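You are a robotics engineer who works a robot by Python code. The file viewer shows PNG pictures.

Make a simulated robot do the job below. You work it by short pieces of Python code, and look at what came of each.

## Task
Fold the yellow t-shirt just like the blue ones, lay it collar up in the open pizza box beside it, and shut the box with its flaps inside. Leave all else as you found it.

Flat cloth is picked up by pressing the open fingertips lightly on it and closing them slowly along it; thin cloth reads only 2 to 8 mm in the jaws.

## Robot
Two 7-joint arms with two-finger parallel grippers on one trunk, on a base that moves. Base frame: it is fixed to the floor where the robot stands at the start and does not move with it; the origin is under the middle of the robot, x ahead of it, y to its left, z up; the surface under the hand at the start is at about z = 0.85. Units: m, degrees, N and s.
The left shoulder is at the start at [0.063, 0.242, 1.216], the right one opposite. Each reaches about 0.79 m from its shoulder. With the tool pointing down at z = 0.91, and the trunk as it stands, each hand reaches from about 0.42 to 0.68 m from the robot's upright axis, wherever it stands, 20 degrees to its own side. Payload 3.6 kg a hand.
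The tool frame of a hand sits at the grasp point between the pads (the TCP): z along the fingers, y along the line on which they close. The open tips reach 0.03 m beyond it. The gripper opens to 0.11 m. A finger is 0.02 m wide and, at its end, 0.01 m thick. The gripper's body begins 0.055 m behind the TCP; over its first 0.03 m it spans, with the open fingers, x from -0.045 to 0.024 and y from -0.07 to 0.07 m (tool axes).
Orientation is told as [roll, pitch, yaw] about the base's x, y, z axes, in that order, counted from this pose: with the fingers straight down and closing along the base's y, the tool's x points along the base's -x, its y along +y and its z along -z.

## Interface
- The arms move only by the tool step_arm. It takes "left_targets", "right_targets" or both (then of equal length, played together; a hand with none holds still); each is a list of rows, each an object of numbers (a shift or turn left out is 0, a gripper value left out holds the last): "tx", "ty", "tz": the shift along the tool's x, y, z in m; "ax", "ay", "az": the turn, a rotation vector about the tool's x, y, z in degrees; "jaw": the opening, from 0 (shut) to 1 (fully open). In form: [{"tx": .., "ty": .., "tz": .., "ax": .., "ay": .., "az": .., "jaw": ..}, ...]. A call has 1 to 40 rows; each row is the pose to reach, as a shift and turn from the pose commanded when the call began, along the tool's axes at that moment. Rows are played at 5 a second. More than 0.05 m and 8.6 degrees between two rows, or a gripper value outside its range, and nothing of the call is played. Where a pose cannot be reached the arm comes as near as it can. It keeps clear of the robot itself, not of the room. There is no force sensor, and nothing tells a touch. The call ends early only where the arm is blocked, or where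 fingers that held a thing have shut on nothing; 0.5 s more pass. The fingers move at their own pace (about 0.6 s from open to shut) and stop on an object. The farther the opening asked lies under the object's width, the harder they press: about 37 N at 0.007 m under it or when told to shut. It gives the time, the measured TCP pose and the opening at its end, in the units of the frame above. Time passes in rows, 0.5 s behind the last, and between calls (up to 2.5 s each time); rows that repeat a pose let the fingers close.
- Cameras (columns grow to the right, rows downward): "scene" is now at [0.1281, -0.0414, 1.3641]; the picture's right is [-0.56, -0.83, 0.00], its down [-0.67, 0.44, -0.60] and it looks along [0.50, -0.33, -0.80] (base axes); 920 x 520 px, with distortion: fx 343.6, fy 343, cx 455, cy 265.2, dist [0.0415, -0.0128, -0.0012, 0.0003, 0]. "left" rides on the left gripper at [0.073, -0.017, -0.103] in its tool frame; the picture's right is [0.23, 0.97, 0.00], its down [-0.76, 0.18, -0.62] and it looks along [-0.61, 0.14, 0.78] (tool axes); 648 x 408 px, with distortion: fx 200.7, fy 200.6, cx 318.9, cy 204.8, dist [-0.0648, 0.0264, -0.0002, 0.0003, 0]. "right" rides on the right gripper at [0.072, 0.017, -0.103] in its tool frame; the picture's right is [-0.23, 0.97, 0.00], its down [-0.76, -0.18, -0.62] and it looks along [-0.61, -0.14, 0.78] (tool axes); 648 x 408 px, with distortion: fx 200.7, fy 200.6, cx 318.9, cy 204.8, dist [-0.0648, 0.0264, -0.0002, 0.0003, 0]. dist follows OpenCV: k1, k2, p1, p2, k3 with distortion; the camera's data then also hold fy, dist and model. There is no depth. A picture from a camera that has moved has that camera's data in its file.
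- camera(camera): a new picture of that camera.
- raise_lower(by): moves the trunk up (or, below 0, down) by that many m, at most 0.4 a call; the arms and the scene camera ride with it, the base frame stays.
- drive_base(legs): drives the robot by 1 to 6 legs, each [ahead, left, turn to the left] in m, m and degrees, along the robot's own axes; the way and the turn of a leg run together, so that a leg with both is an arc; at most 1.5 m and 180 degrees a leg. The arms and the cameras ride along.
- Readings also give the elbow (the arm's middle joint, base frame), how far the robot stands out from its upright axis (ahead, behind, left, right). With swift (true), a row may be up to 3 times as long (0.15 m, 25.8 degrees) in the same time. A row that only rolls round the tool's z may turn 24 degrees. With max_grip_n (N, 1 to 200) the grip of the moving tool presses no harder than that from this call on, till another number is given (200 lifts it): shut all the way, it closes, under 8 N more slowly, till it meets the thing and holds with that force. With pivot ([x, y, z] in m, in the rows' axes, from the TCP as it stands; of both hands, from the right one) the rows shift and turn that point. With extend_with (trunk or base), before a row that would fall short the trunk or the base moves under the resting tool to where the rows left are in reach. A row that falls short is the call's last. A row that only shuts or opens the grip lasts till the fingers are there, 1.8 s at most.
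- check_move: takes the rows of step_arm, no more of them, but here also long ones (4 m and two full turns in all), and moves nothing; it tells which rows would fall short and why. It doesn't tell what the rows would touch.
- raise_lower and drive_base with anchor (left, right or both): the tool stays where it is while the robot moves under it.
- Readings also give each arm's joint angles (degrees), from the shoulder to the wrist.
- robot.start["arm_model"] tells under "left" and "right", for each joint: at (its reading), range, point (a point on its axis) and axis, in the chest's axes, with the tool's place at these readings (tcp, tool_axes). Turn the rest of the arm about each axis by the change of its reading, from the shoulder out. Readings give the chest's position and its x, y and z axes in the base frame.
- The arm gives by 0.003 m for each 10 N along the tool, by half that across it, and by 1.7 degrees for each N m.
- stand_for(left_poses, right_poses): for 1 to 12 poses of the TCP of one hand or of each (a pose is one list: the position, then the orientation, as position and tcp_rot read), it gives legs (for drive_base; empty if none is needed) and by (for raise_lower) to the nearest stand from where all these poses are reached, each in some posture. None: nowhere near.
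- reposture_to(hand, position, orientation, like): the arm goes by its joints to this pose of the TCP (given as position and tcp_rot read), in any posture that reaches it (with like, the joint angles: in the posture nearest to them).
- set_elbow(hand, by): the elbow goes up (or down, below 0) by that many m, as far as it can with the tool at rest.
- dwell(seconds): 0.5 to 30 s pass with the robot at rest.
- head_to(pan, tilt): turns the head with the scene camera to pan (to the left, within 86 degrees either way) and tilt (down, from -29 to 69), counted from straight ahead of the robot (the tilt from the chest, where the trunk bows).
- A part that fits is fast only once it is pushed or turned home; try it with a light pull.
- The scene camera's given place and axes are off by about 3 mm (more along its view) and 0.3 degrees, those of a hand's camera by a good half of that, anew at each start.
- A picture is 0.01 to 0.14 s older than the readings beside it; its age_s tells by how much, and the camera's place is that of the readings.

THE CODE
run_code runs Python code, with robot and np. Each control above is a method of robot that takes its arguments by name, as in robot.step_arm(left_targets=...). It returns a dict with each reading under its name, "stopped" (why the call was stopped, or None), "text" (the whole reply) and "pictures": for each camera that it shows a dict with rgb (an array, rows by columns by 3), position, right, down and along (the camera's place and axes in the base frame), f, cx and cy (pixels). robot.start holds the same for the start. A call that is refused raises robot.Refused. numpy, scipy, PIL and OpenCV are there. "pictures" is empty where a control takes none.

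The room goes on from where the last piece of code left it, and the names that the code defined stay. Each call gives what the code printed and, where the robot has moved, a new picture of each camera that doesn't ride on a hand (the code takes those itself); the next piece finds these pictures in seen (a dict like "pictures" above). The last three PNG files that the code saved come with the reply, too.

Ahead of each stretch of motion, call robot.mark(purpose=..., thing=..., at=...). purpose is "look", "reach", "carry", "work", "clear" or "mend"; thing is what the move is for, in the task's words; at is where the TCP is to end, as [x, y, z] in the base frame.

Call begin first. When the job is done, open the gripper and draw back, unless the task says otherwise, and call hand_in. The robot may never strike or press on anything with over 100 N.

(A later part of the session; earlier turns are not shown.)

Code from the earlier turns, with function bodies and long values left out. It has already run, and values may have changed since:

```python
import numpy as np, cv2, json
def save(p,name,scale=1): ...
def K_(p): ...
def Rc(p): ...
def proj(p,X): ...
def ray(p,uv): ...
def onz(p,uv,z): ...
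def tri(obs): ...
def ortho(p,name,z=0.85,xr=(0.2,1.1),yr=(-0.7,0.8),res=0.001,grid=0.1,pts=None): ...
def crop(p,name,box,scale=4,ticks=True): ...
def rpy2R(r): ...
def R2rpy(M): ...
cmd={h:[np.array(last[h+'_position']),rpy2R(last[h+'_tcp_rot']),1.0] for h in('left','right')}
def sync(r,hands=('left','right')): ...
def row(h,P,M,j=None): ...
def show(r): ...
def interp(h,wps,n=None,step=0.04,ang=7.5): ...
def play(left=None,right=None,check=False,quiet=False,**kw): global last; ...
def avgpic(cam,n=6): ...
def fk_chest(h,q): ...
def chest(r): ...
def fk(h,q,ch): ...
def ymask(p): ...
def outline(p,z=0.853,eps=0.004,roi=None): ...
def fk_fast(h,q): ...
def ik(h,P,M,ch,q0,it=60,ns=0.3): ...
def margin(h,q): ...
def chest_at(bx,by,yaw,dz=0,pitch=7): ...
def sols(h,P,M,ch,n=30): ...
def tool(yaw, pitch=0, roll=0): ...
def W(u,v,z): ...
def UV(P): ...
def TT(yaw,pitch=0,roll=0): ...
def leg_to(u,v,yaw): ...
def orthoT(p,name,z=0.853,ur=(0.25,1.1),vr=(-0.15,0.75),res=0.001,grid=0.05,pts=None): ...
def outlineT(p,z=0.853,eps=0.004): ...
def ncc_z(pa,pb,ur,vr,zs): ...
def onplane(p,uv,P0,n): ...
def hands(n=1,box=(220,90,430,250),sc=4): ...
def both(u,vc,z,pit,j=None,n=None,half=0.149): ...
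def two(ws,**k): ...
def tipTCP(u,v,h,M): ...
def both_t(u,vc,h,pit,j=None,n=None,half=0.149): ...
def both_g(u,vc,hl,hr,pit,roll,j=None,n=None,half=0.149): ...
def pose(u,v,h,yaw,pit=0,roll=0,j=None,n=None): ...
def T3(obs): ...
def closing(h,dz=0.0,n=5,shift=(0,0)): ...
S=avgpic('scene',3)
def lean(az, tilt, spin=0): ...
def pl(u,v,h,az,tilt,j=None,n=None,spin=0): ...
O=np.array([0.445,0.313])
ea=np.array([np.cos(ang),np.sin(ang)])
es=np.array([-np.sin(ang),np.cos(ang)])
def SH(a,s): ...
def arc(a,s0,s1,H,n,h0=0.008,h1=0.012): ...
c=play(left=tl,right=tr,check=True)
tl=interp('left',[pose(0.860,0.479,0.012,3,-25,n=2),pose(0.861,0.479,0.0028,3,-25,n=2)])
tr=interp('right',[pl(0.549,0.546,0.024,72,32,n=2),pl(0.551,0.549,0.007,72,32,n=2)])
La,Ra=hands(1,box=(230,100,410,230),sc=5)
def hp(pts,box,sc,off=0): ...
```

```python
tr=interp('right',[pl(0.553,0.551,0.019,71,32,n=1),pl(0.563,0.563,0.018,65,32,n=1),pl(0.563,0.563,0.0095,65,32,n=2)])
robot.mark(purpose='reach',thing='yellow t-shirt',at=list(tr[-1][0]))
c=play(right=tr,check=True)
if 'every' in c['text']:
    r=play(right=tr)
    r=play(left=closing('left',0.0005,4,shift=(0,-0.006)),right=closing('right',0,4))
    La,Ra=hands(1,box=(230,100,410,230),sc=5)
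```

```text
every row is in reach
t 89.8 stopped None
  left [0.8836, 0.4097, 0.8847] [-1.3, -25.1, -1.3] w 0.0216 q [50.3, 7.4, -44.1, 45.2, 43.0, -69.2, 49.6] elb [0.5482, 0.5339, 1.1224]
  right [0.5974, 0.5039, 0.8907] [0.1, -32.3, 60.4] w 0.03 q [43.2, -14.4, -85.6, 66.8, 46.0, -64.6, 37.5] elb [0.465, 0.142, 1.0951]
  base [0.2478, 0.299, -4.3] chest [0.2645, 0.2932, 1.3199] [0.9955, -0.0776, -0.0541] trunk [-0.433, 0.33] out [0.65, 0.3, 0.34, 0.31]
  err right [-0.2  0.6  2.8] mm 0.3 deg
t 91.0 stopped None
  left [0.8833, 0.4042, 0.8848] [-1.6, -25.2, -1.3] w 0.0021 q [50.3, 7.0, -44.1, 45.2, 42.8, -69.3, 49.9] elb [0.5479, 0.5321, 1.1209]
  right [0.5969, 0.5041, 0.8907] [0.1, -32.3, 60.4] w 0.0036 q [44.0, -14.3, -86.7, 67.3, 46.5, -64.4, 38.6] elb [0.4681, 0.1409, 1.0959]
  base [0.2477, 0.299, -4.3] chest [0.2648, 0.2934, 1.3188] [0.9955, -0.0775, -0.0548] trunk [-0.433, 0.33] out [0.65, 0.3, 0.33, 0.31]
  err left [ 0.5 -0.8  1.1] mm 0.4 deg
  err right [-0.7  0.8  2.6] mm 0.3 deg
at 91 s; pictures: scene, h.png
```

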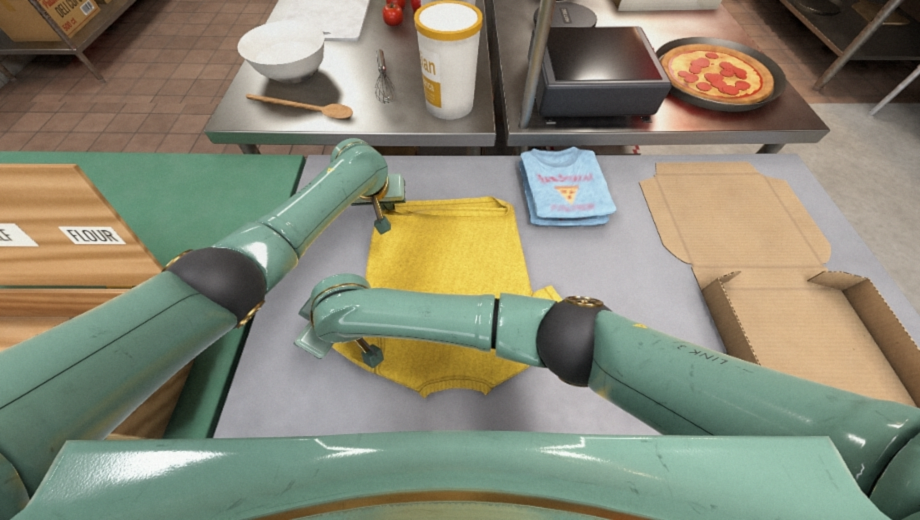

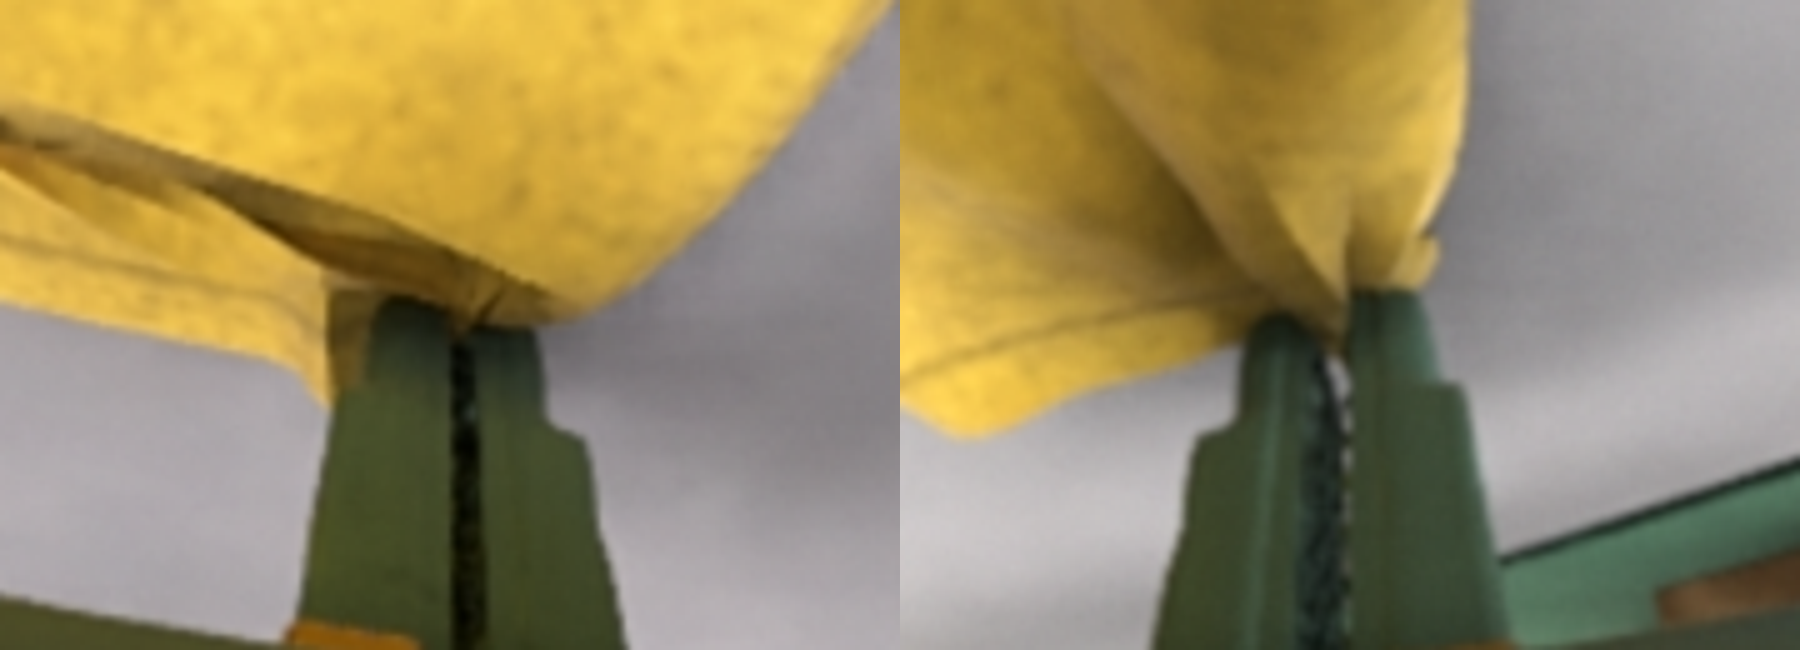

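```python
def toSH(P):
    d=UV(P)[:2]-O; return d@ea,d@es
def tip(h): return cmd[h][0]+0.03*cmd[h][1][:,2]
aL,sL=toSH(tip('left')); aR,sR=toSH(tip('right')); print(aL,sL,aR,sR)
n=14
AL=arc(aL,sL,0.054,0.036,n,0.005,0.016); AR=arc(aR,sR,-0.03,0.105,n,0.012,0.028)
tl=[pose(u,v,h,3,-25-9*(i+1)/n,j=0.0) for i,(u,v,h) in enumerate(AL)]
tr=[pl(u,v,h,65+25*(i+1)/n,32+12*(i+1)/n,j=0.0) for i,(u,v,h) in enumerate(AR)]
robot.mark(purpose='work',thing='yellow t-shirt',at=list(tr[-1][0]))
c=play(left=tl,right=tr,check=True)
def sview(name='o.png',z=0.858,n=3):
    global S
    S=avgpic('scene',n)
    pts=[SH(a,s) for a in np.arange(0,0.46,0.05) for s in(-0.0875,0,0.0875)]
    orthoT(S,name,z=z,ur=(0.35,0.95),vr=(0.05,0.65),res=0.0006,pts=pts)
if 'every' in c['text']:
    r=play(left=tl,right=tr)
    La,Ra=hands(1,box=(150,40,500,250),sc=2)
    sview()
```

```text
0.4238036394567736 0.13800896776366717 0.1309222741617756 0.24348174085197605
every row is in reach
t 94.5 stopped None
  left [0.8769, 0.3212, 0.8925] [-2.0, -33.7, -0.8] w 0.0021 q [49.2, -0.7, -48.5, 45.6, 28.1, -64.2, 62.2] elb [0.5391, 0.489, 1.116]
  right [0.597, 0.2231, 0.9013] [-0.2, -43.9, 85.5] w 0.0036 q [43.3, 38.6, -79.0, 101.2, 88.4, -46.3, -30.1] elb [0.425, -0.1339, 1.122]
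  base [0.2478, 0.299, -4.3] chest [0.2657, 0.2932, 1.3194] [0.9954, -0.0776, -0.0554] trunk [-0.433, 0.33] out [0.65, 0.3, 0.31, 0.49]
  err left [ 0.4 -0.1 -1.4] mm 0.3 deg
  err right [ 0.4  0.2 -1.3] mm 0.2 deg
at 94 s; pictures: scene, h.png, o.png
```

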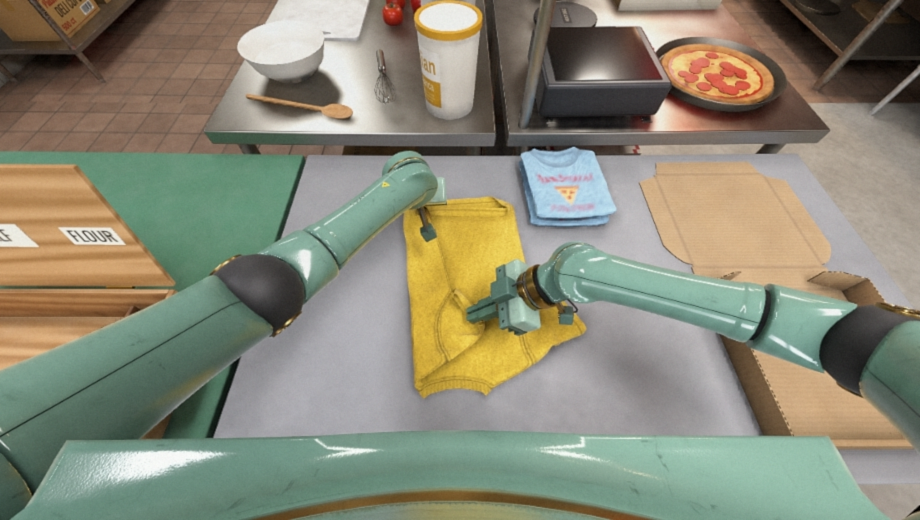

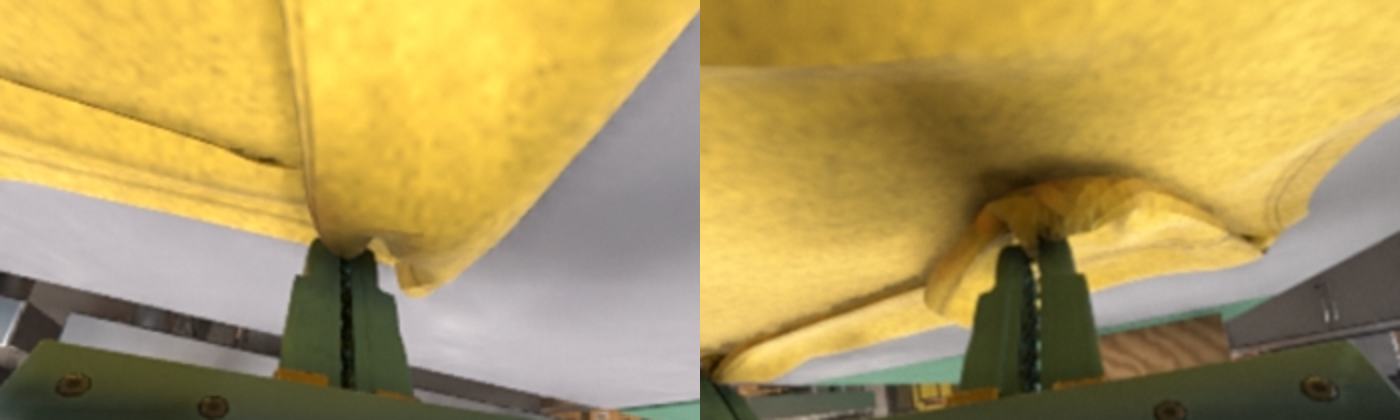

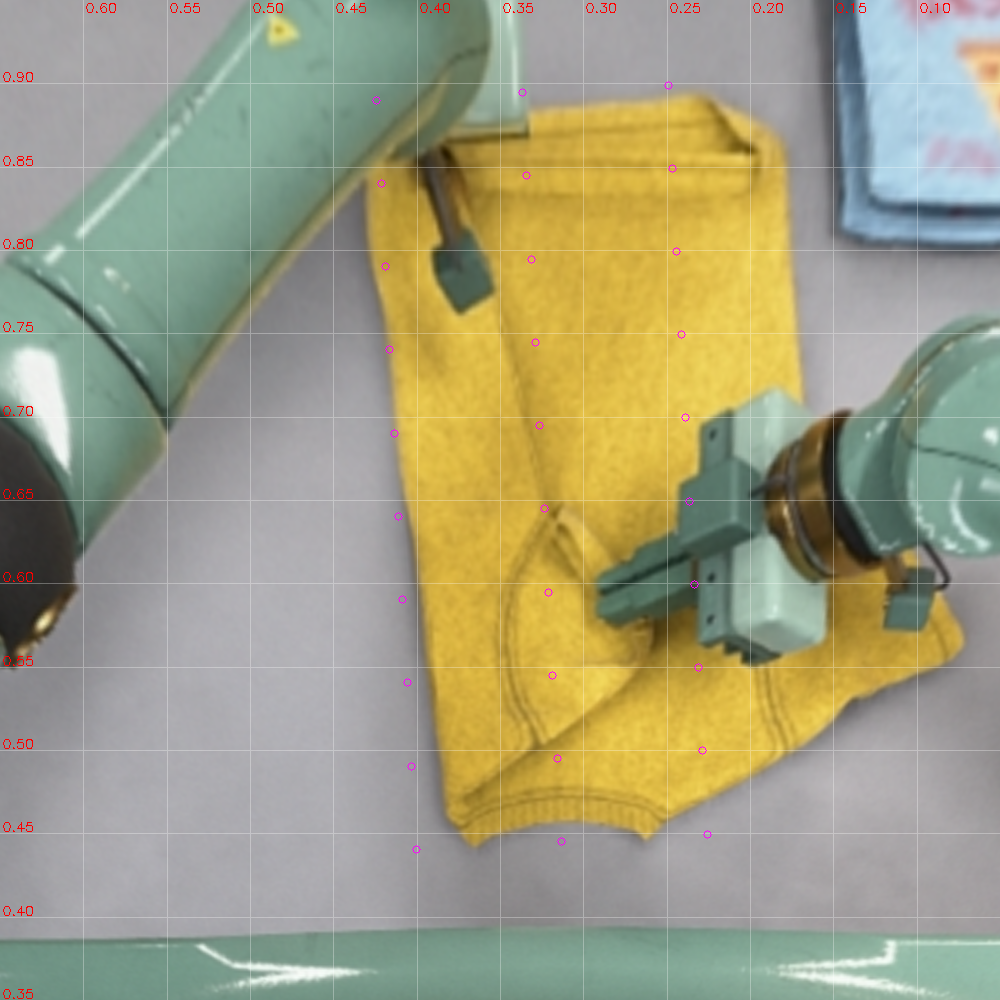

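```python
tr=interp('right',[pl(*SH(0.125,0.0),0.075,90,44,n=2),pl(*SH(0.118,0.06),0.122,88,44,n=2),pl(*SH(0.116,0.098),0.125,88,44,n=2),pl(*SH(0.114,0.06),0.118,90,45,n=2),pl(*SH(0.113,0.02),0.085,92,46,n=2),pl(*SH(0.113,0.002),0.045,94,47,n=2)])
tl=interp('left',[pose(*SH(aL,0.056),0.024,3,-34,n=6),pose(*SH(aL,0.037),0.016,3,-35,n=6)])
robot.mark(purpose='work',thing='yellow t-shirt',at=list(tr[-1][0]))
c=play(left=tl,right=tr,check=True)
if 'every' in c['text']:
    r=play(left=tl,right=tr)
    La,Ra=hands(1,box=(150,40,500,250),sc=2)
    sview()
```

```text
every row is in reach
t 97.3 stopped None
  left [0.8762, 0.3045, 0.8922] [-2.0, -34.7, -0.8] w 0.0021 q [49.8, -3.2, -49.2, 42.8, 25.5, -62.5, 63.6] elb [0.539, 0.4751, 1.12]
  right [0.5817, 0.2542, 0.918] [-0.3, -47.1, 89.5] w 0.0036 q [44.1, 36.4, -80.2, 103.3, 89.6, -46.1, -30.9] elb [0.4329, -0.1241, 1.1191]
  base [0.2478, 0.299, -4.3] chest [0.2658, 0.2933, 1.3194] [0.9954, -0.0776, -0.0554] trunk [-0.433, 0.33] out [0.65, 0.3, 0.3, 0.47]
  err left [ 0.5  0.1 -1.4] mm 0.3 deg
  err right [ 0.7 -0.  -0.5] mm 0.3 deg
at 98 s; pictures: scene, h.png, o.png
```

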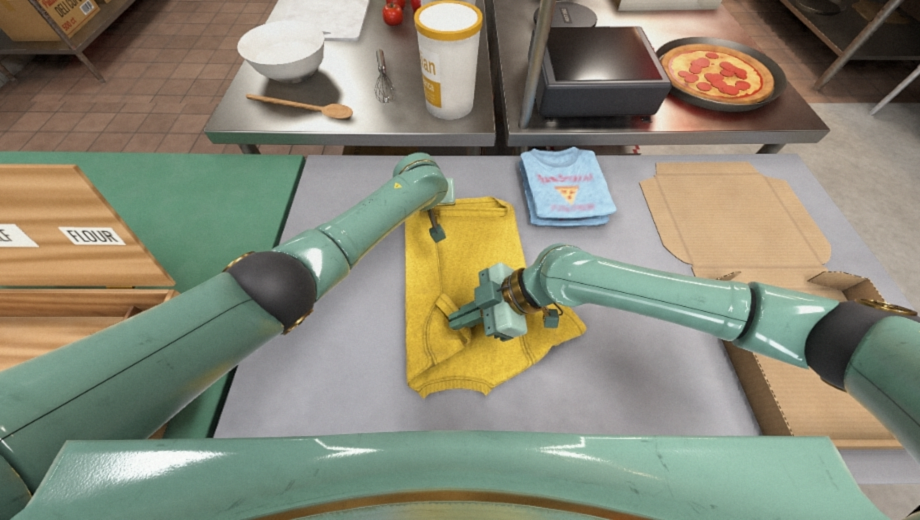

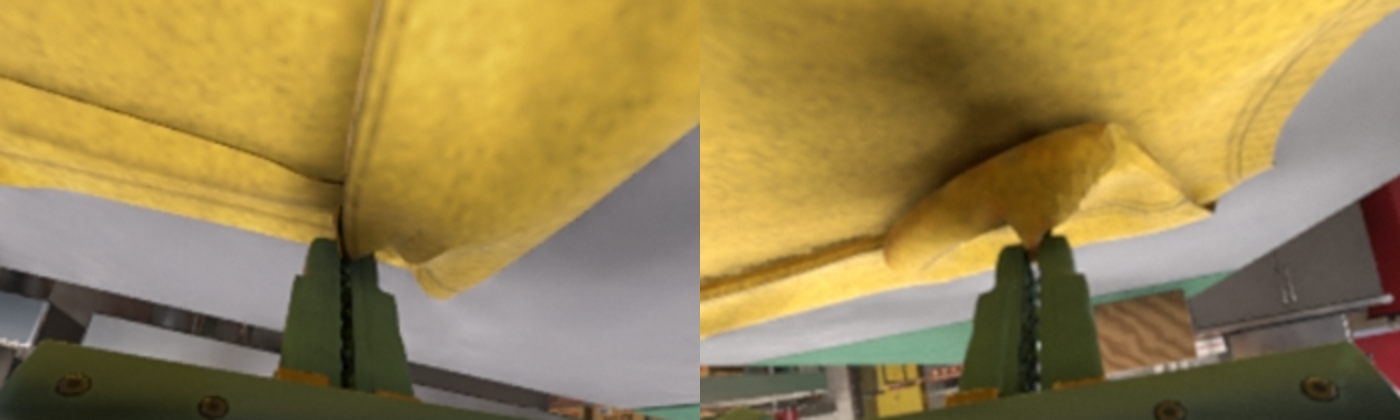

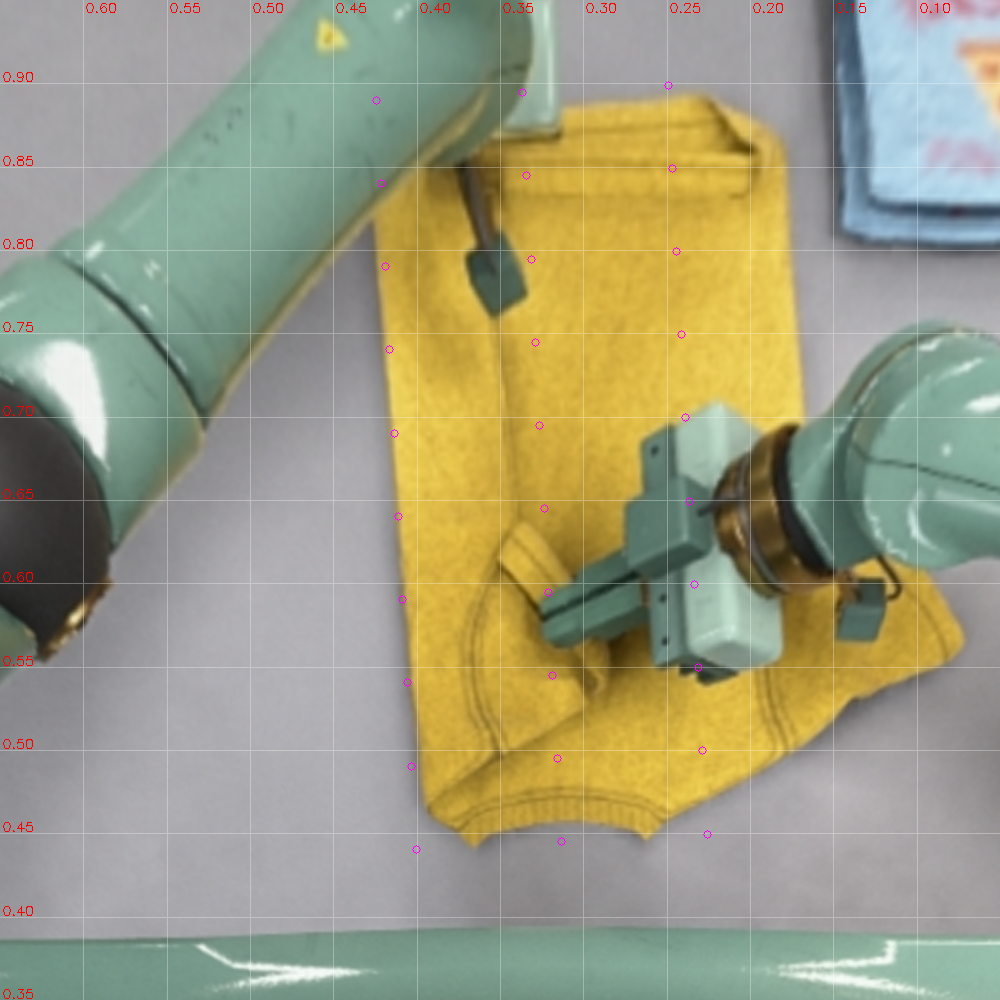

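```python
tr=interp('right',[pl(*SH(0.112,-0.018),0.045,94,47,n=2),pl(*SH(0.112,-0.024),0.043,94,47,j=0.2,n=1),pl(*SH(0.113,-0.045),0.034,94,46,j=0.27,n=2),pl(*SH(0.115,-0.085),0.03,94,44,n=2),pl(*SH(0.118,-0.11),0.06,92,40,n=2)])
tl=interp('left',[pose(*SH(aL,0.035),0.016,3,-35,n=2),pose(*SH(aL,0.030),0.017,3,-35,j=0.15,n=1),pose(*SH(aL,0.012),0.018,3,-35,j=0.22,n=2),pose(*SH(aL,0.0),0.03,3,-35,n=2),pose(*SH(aL-0.01,0.0),0.06,3,-35,n=2)])
robot.mark(purpose='clear',thing='yellow t-shirt',at=list(tr[-1][0]))
c=play(left=tl,right=tr,check=True)
if 'every' in c['text']:
    r=play(left=tl,right=tr)
    La,Ra=hands(1,box=(150,20,500,250),sc=2)
    sview()
```

```text
every row is in reach
t 99.8 stopped None
  left [0.8652, 0.2676, 0.9365] [-2.0, -34.9, -0.8] w 0.0246 q [50.5, -4.9, -49.4, 50.8, 27.6, -74.0, 69.7] elb [0.5399, 0.4661, 1.1241]
  right [0.5829, 0.1447, 0.9346] [0.0, -40.0, 87.5] w 0.0294 q [46.7, 52.1, -78.4, 110.0, 97.7, -51.9, -34.3] elb [0.3999, -0.1889, 1.168]
  base [0.2478, 0.299, -4.3] chest [0.2657, 0.293, 1.3196] [0.9955, -0.0776, -0.0553] trunk [-0.433, 0.33] out [0.64, 0.3, 0.3, 0.54]
  err left [ 0.5 -0.  -1.1] mm 0.1 deg
  err right [ 0.5 -0.1 -1.4] mm 0.0 deg
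at 100 s; pictures: scene, h.png, o.png
```

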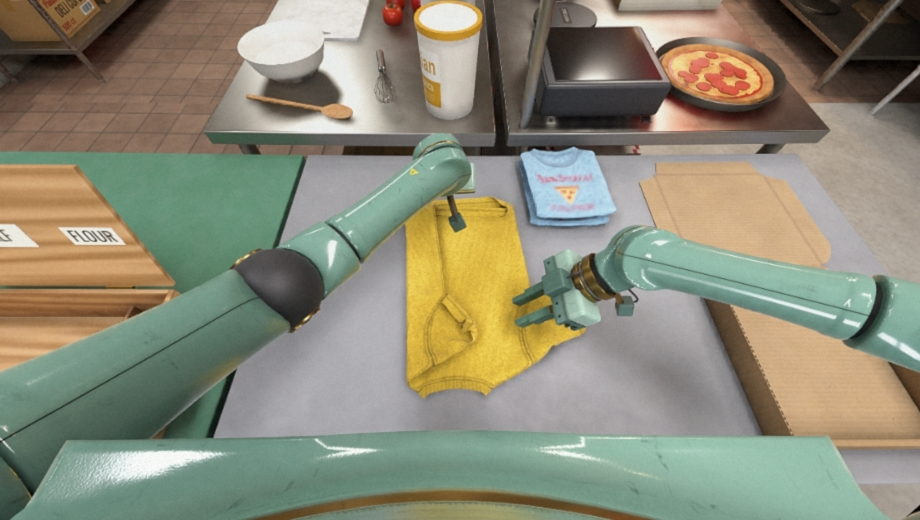

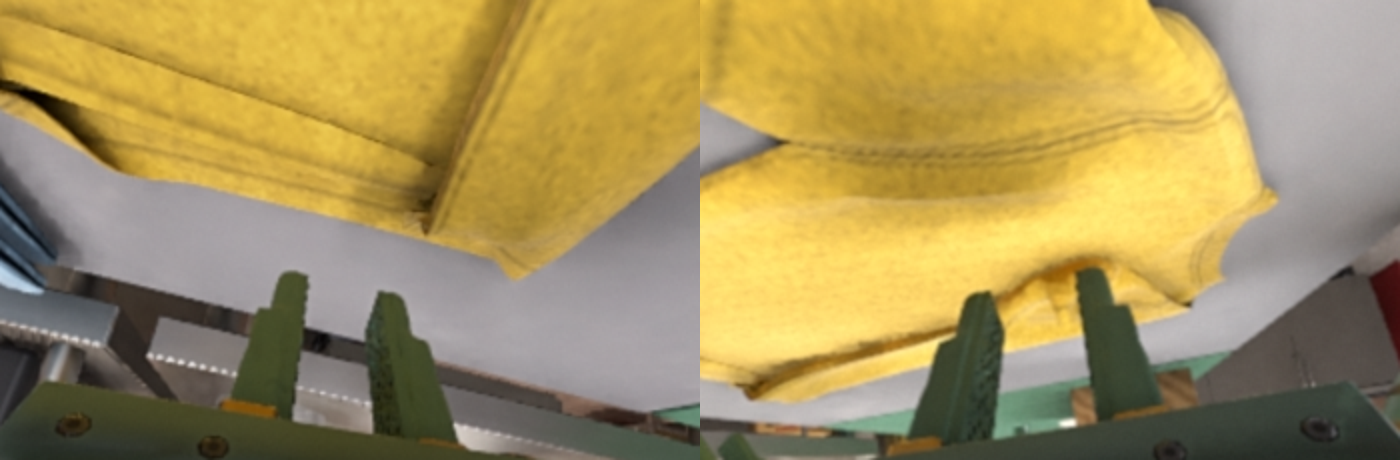

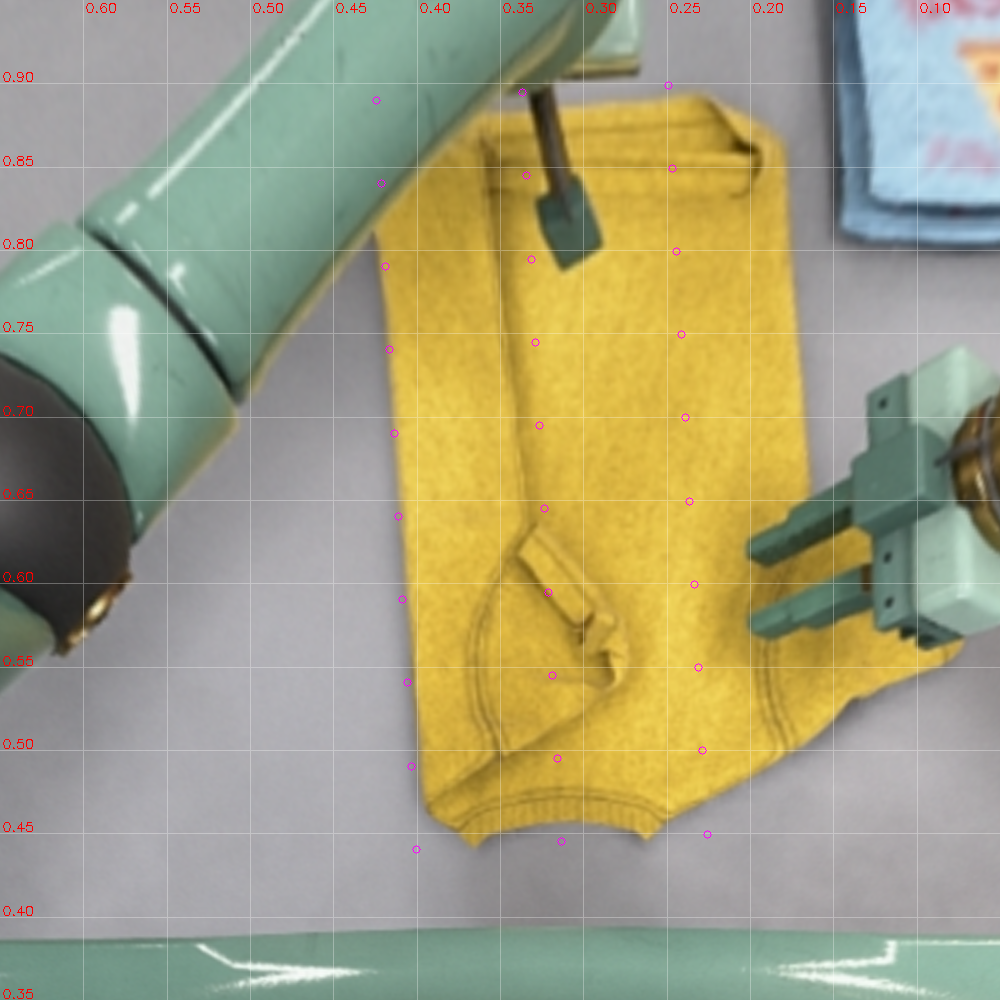

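```python
tr=interp('right',[pl(0.70,0.16,0.08,45,30,j=0.24,n=7),pl(0.848,0.195,0.03,3,25,j=0.22,n=7)])
tl=interp('left',[pl(0.70,0.37,0.08,-25,32,j=0.22,n=6),pl(0.60,0.25,0.07,-55,32,n=5),pl(0.580,0.095,0.035,-63,32,n=5)])
robot.mark(purpose='reach',thing='yellow t-shirt',at=list(tl[-1][0]))
c=play(left=tl,right=tr,check=True)
if 'every' in c['text']:
    r=play(left=tl,right=tr)
    La=avgpic('left',3); Ra=avgpic('right',2)
    crop(La,'l.png',(170,40,470,250),4)
    orthoT(La,'o.png',z=0.854,ur=(0.50,0.68),vr=(0.03,0.21),res=0.0002,grid=0.02)
    orthoT(Ra,'o2.png',z=0.858,ur=(0.78,0.91),vr=(0.14,0.28),res=0.0002,grid=0.02)
```

```text
every row is in reach
t 103.5 stopped None
  left [0.58, 0.0636, 0.9125] [0.2, -32.1, -67.6] w 0.0246 q [34.4, -10.8, -70.8, 76.5, 42.3, -77.0, 31.7] elb [0.461, 0.435, 1.066]
  right [0.8487, 0.1286, 0.9092] [-0.2, -25.1, -1.4] w 0.0234 q [59.0, 12.6, -70.9, 54.6, 59.0, -70.1, 62.0] elb [0.5249, -0.01, 1.152]
  base [0.2478, 0.299, -4.3] chest [0.2658, 0.2937, 1.3191] [0.9954, -0.0775, -0.0555] trunk [-0.433, 0.33] out [0.64, 0.3, 0.3, 0.36]
  err left [ 0.4 -0.3 -0.9] mm 0.2 deg
  err right [ 0.7  0.4 -1. ] mm 0.2 deg
at 103 s; pictures: scene, l.png, o.png, o2.png
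```

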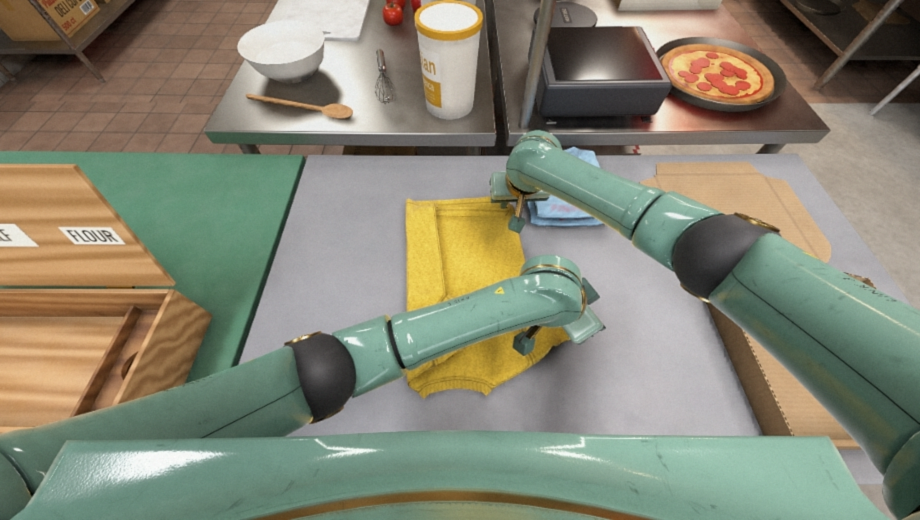

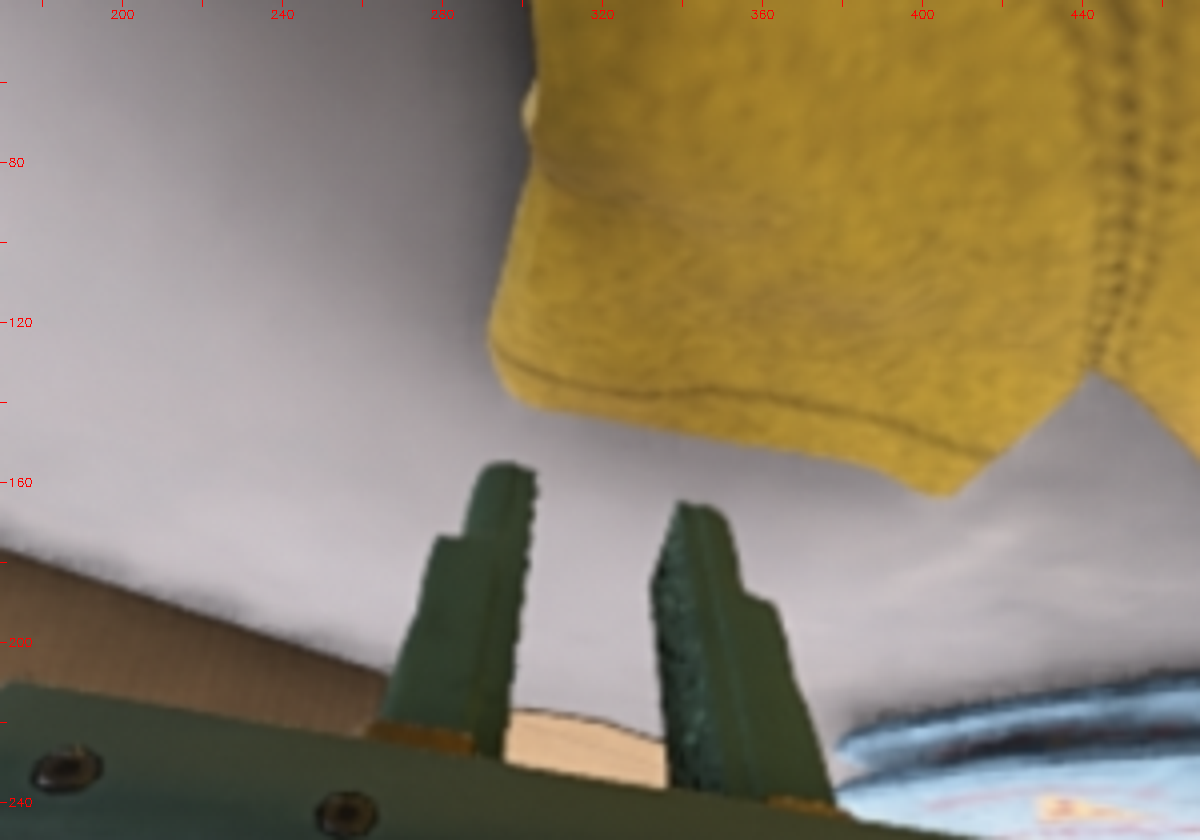

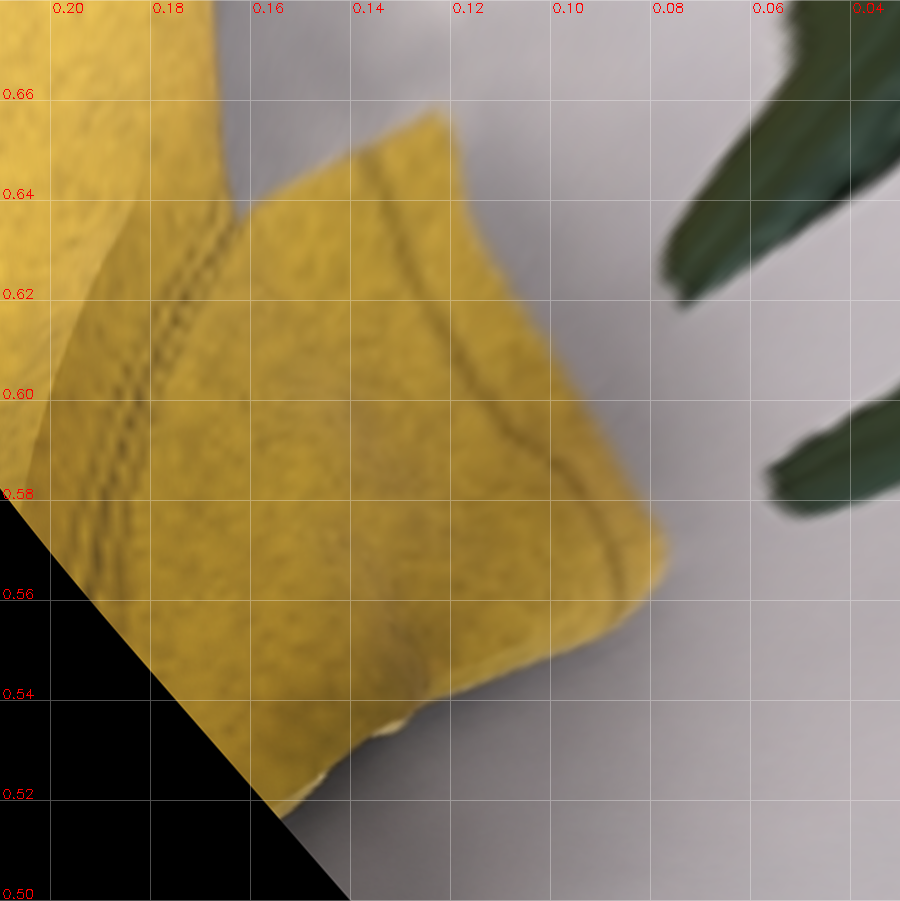

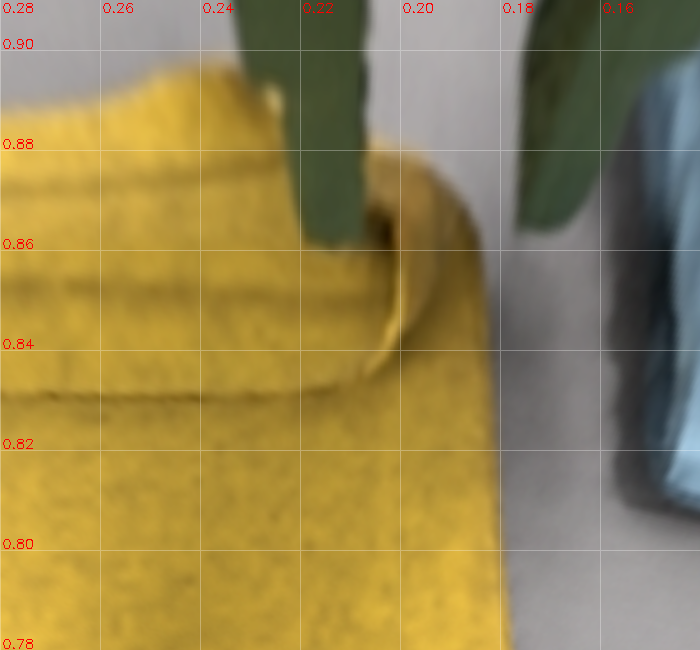

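```python
tl=interp('left',[pl(0.5850,0.084,0.02,-63,32,n=2),pl(0.5860,0.083,0.0038,-63,32,n=2)])
tr=interp('right',[pl(0.853,0.198,0.02,3,25,n=2),pl(0.854,0.198,0.007,3,25,n=2)])
robot.mark(purpose='reach',thing='yellow t-shirt',at=list(tl[-1][0]))
r=play(left=tl,right=tr)
La,Ra=hands(1,box=(230,100,410,230),sc=5)
```

```text
t 104.9 stopped None
  left [0.5844, 0.0511, 0.8814] [0.0, -32.1, -67.5] w 0.0246 q [37.9, -13.1, -76.4, 66.0, 42.2, -66.1, 30.4] elb [0.4711, 0.4209, 1.0781]
  right [0.8547, 0.1309, 0.8903] [0.1, -25.3, -1.4] w 0.0234 q [58.8, 8.8, -71.2, 46.1, 57.8, -64.2, 57.4] elb [0.5271, 0.0101, 1.1499]
  base [0.2477, 0.2989, -4.3] chest [0.2647, 0.2936, 1.3198] [0.9955, -0.0777, -0.0542] trunk [-0.433, 0.33] out [0.64, 0.3, 0.31, 0.34]
  err left [-0.2 -0.4 -0.8] mm 0.1 deg
  err right [0.5 0.2 3.1] mm 0.3 deg
at 105 s; pictures: scene, h.png
```

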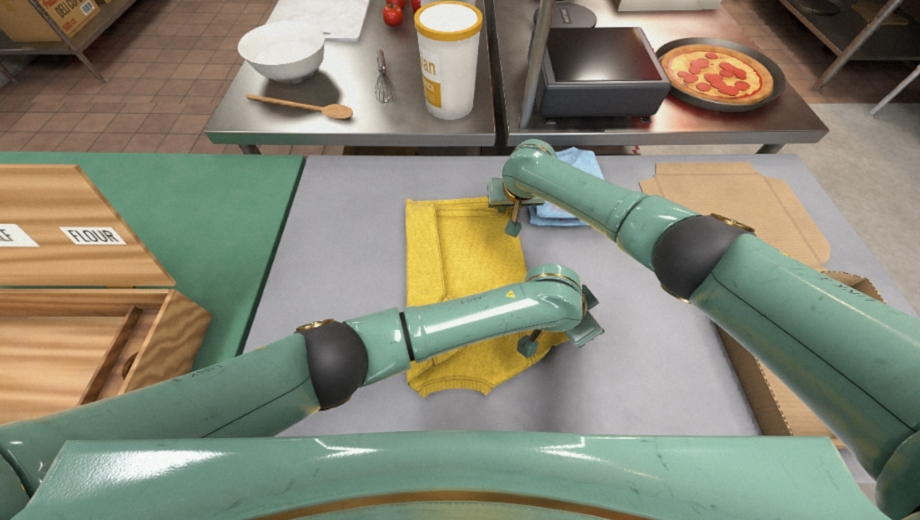

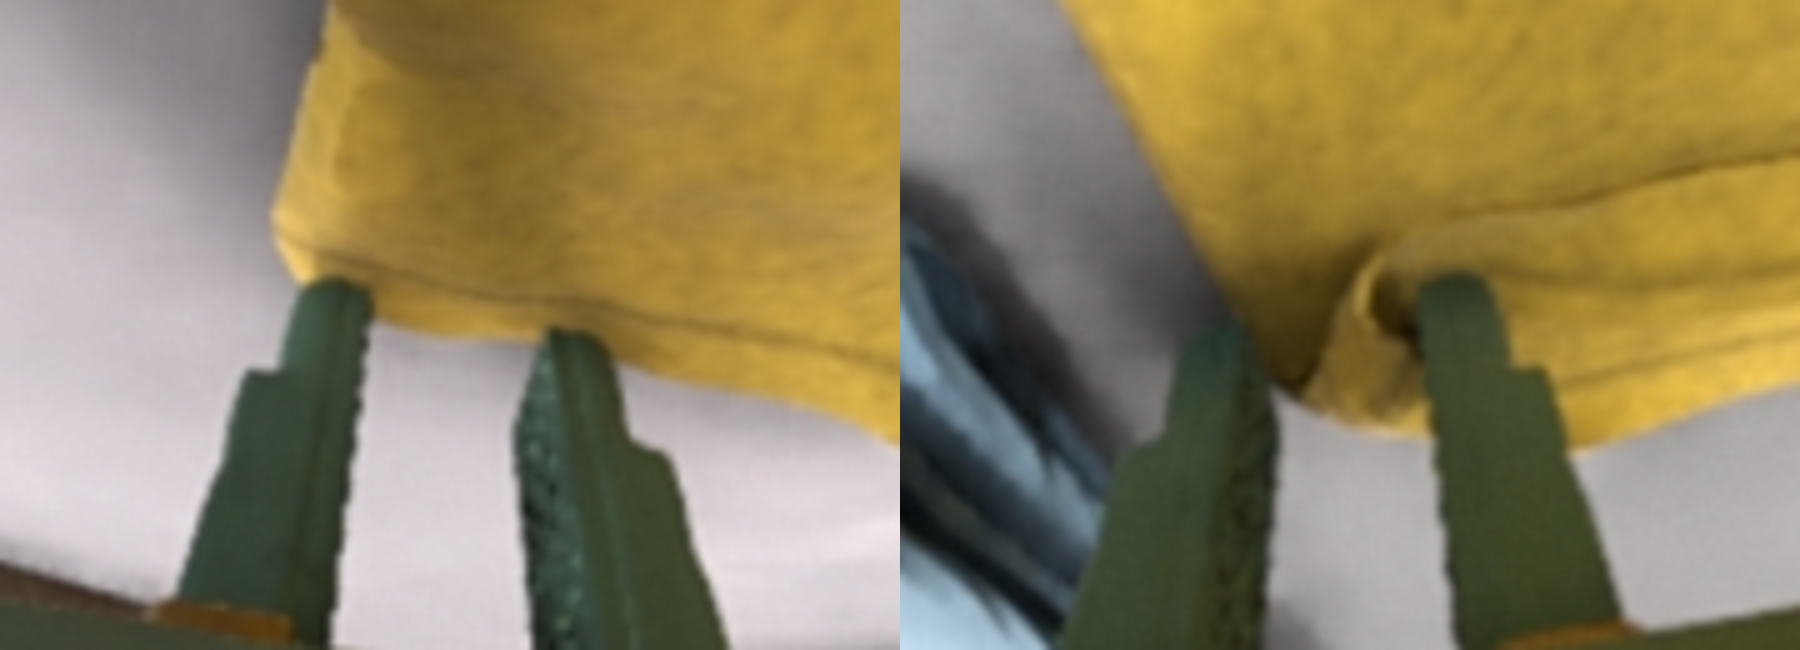

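```python
tl=interp('left',[pl(0.5855,0.084,0.0008,-63,32,n=1)])
robot.mark(purpose='work',thing='yellow t-shirt',at=list(tl[-1][0]))
r=play(left=tl,quiet=True)
ez=r['left_position'][2]-cmd['left'][0][2]
dz=0 if ez>0.001 else -(0.0018-ez)
print(ez,dz)
r=play(left=[(cmd['left'][0]+[0,0,dz],cmd['left'][1],cmd['left'][2])]+closing('left',dz,4),right=[tuple(cmd['right'])]+closing('right',0,4,shift=(0,0.005)))
La,Ra=hands(1,box=(230,100,410,230),sc=5)
```

```text
err left [-0.2 -1.1  1.4] mm 0.2 deg
0.0013585571153074127 0
t 106.6 stopped None
  left [0.5835, 0.0518, 0.8807] [0.2, -32.4, -67.8] w 0.0048 q [37.6, -12.8, -76.5, 66.4, 41.7, -65.8, 30.3] elb [0.47, 0.4229, 1.077]
  right [0.8553, 0.135, 0.8902] [0.2, -25.1, -1.6] w 0.003 q [58.9, 8.0, -71.0, 45.2, 57.9, -64.3, 57.3] elb [0.5279, 0.014, 1.151]
  base [0.2478, 0.2989, -4.3] chest [0.2648, 0.2937, 1.3197] [0.9955, -0.0777, -0.0543] trunk [-0.433, 0.33] out [0.64, 0.3, 0.31, 0.34]
  err left [-0.7 -0.7  1.3] mm 0.5 deg
  err right [ 0.7 -0.7  2.8] mm 0.2 deg
at 107 s; pictures: scene, h.png
```

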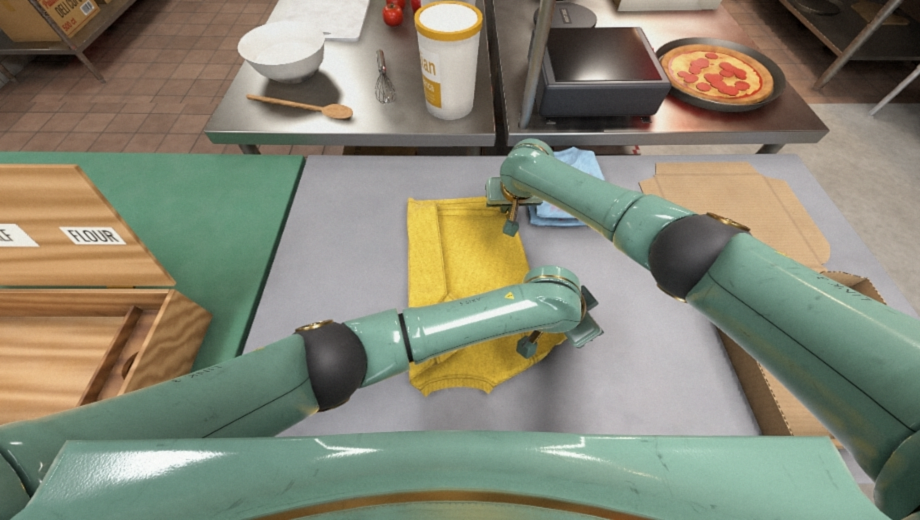

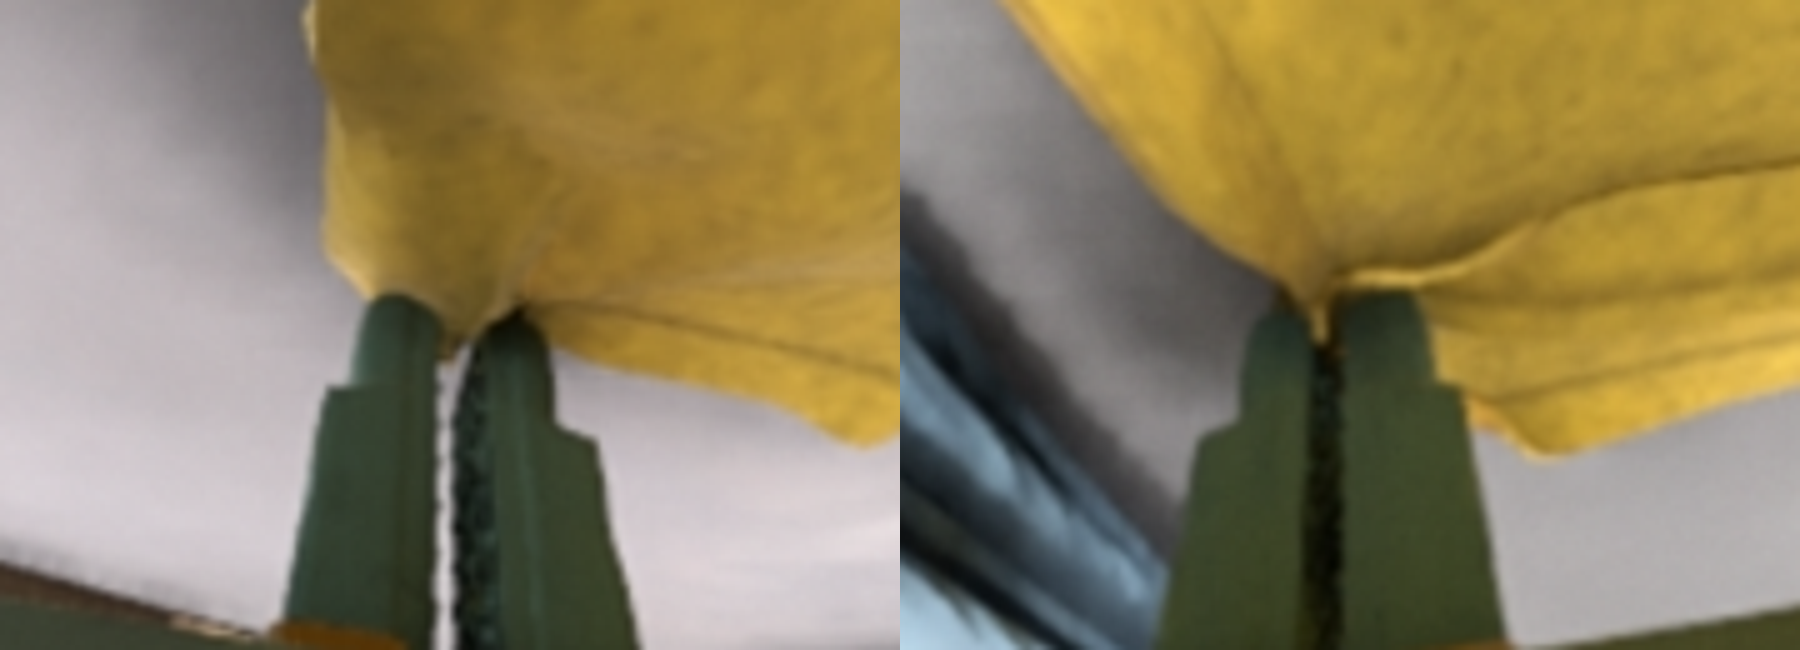

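```python
aL,sL=toSH(tip('left')); aR,sR=toSH(tip('right')); print(aL,sL,aR,sR)
n=14
AR=arc(aR,sR,-0.038,0.036,n,0.011,0.022); AL=arc(aL,sL,-0.004,0.10,n,0.004,0.045)
tr=[pl(u,v,h,3,25+11*(i+1)/n,j=0.0) for i,(u,v,h) in enumerate(AR)]
tl=[pl(u-0.014*(i+1)/n,v,h,-63-25*(i+1)/n,32+15*(i+1)/n,j=0.0) for i,(u,v,h) in enumerate(AL)]
robot.mark(purpose='work',thing='yellow t-shirt',at=list(tl[-1][0]))
c=play(left=tl,right=tr,check=True)
if 'every' in c['text']:
    r=play(left=tl,right=tr)
    La,Ra=hands(1,box=(150,40,500,250),sc=2)
    sview()
```

```text
0.1283225156533835 -0.236039365310931 0.40268252452789677 -0.13125465492636712
every row is in reach
t 109.9 stopped None
  left [0.5835, 0.2931, 0.9178] [-0.1, -46.9, -92.3] w 0.0027 q [32.3, 36.4, -66.9, 106.4, 81.8, -52.7, -24.5] elb [0.4559, 0.6852, 1.0909]
  right [0.8522, 0.2291, 0.8992] [0.0, -36.1, -1.5] w 0.003 q [57.5, -0.2, -76.8, 47.4, 39.7, -61.5, 76.3] elb [0.525, 0.06, 1.1429]
  base [0.2478, 0.299, -4.3] chest [0.2654, 0.2936, 1.3199] [0.9955, -0.0776, -0.0549] trunk [-0.433, 0.33] out [0.64, 0.3, 0.47, 0.3]
  err left [ 0.1  0.3 -0.7] mm 0.2 deg
  err right [ 0.1  0.  -0.1] mm 0.1 deg
at 110 s; pictures: scene, h.png, o.png
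```

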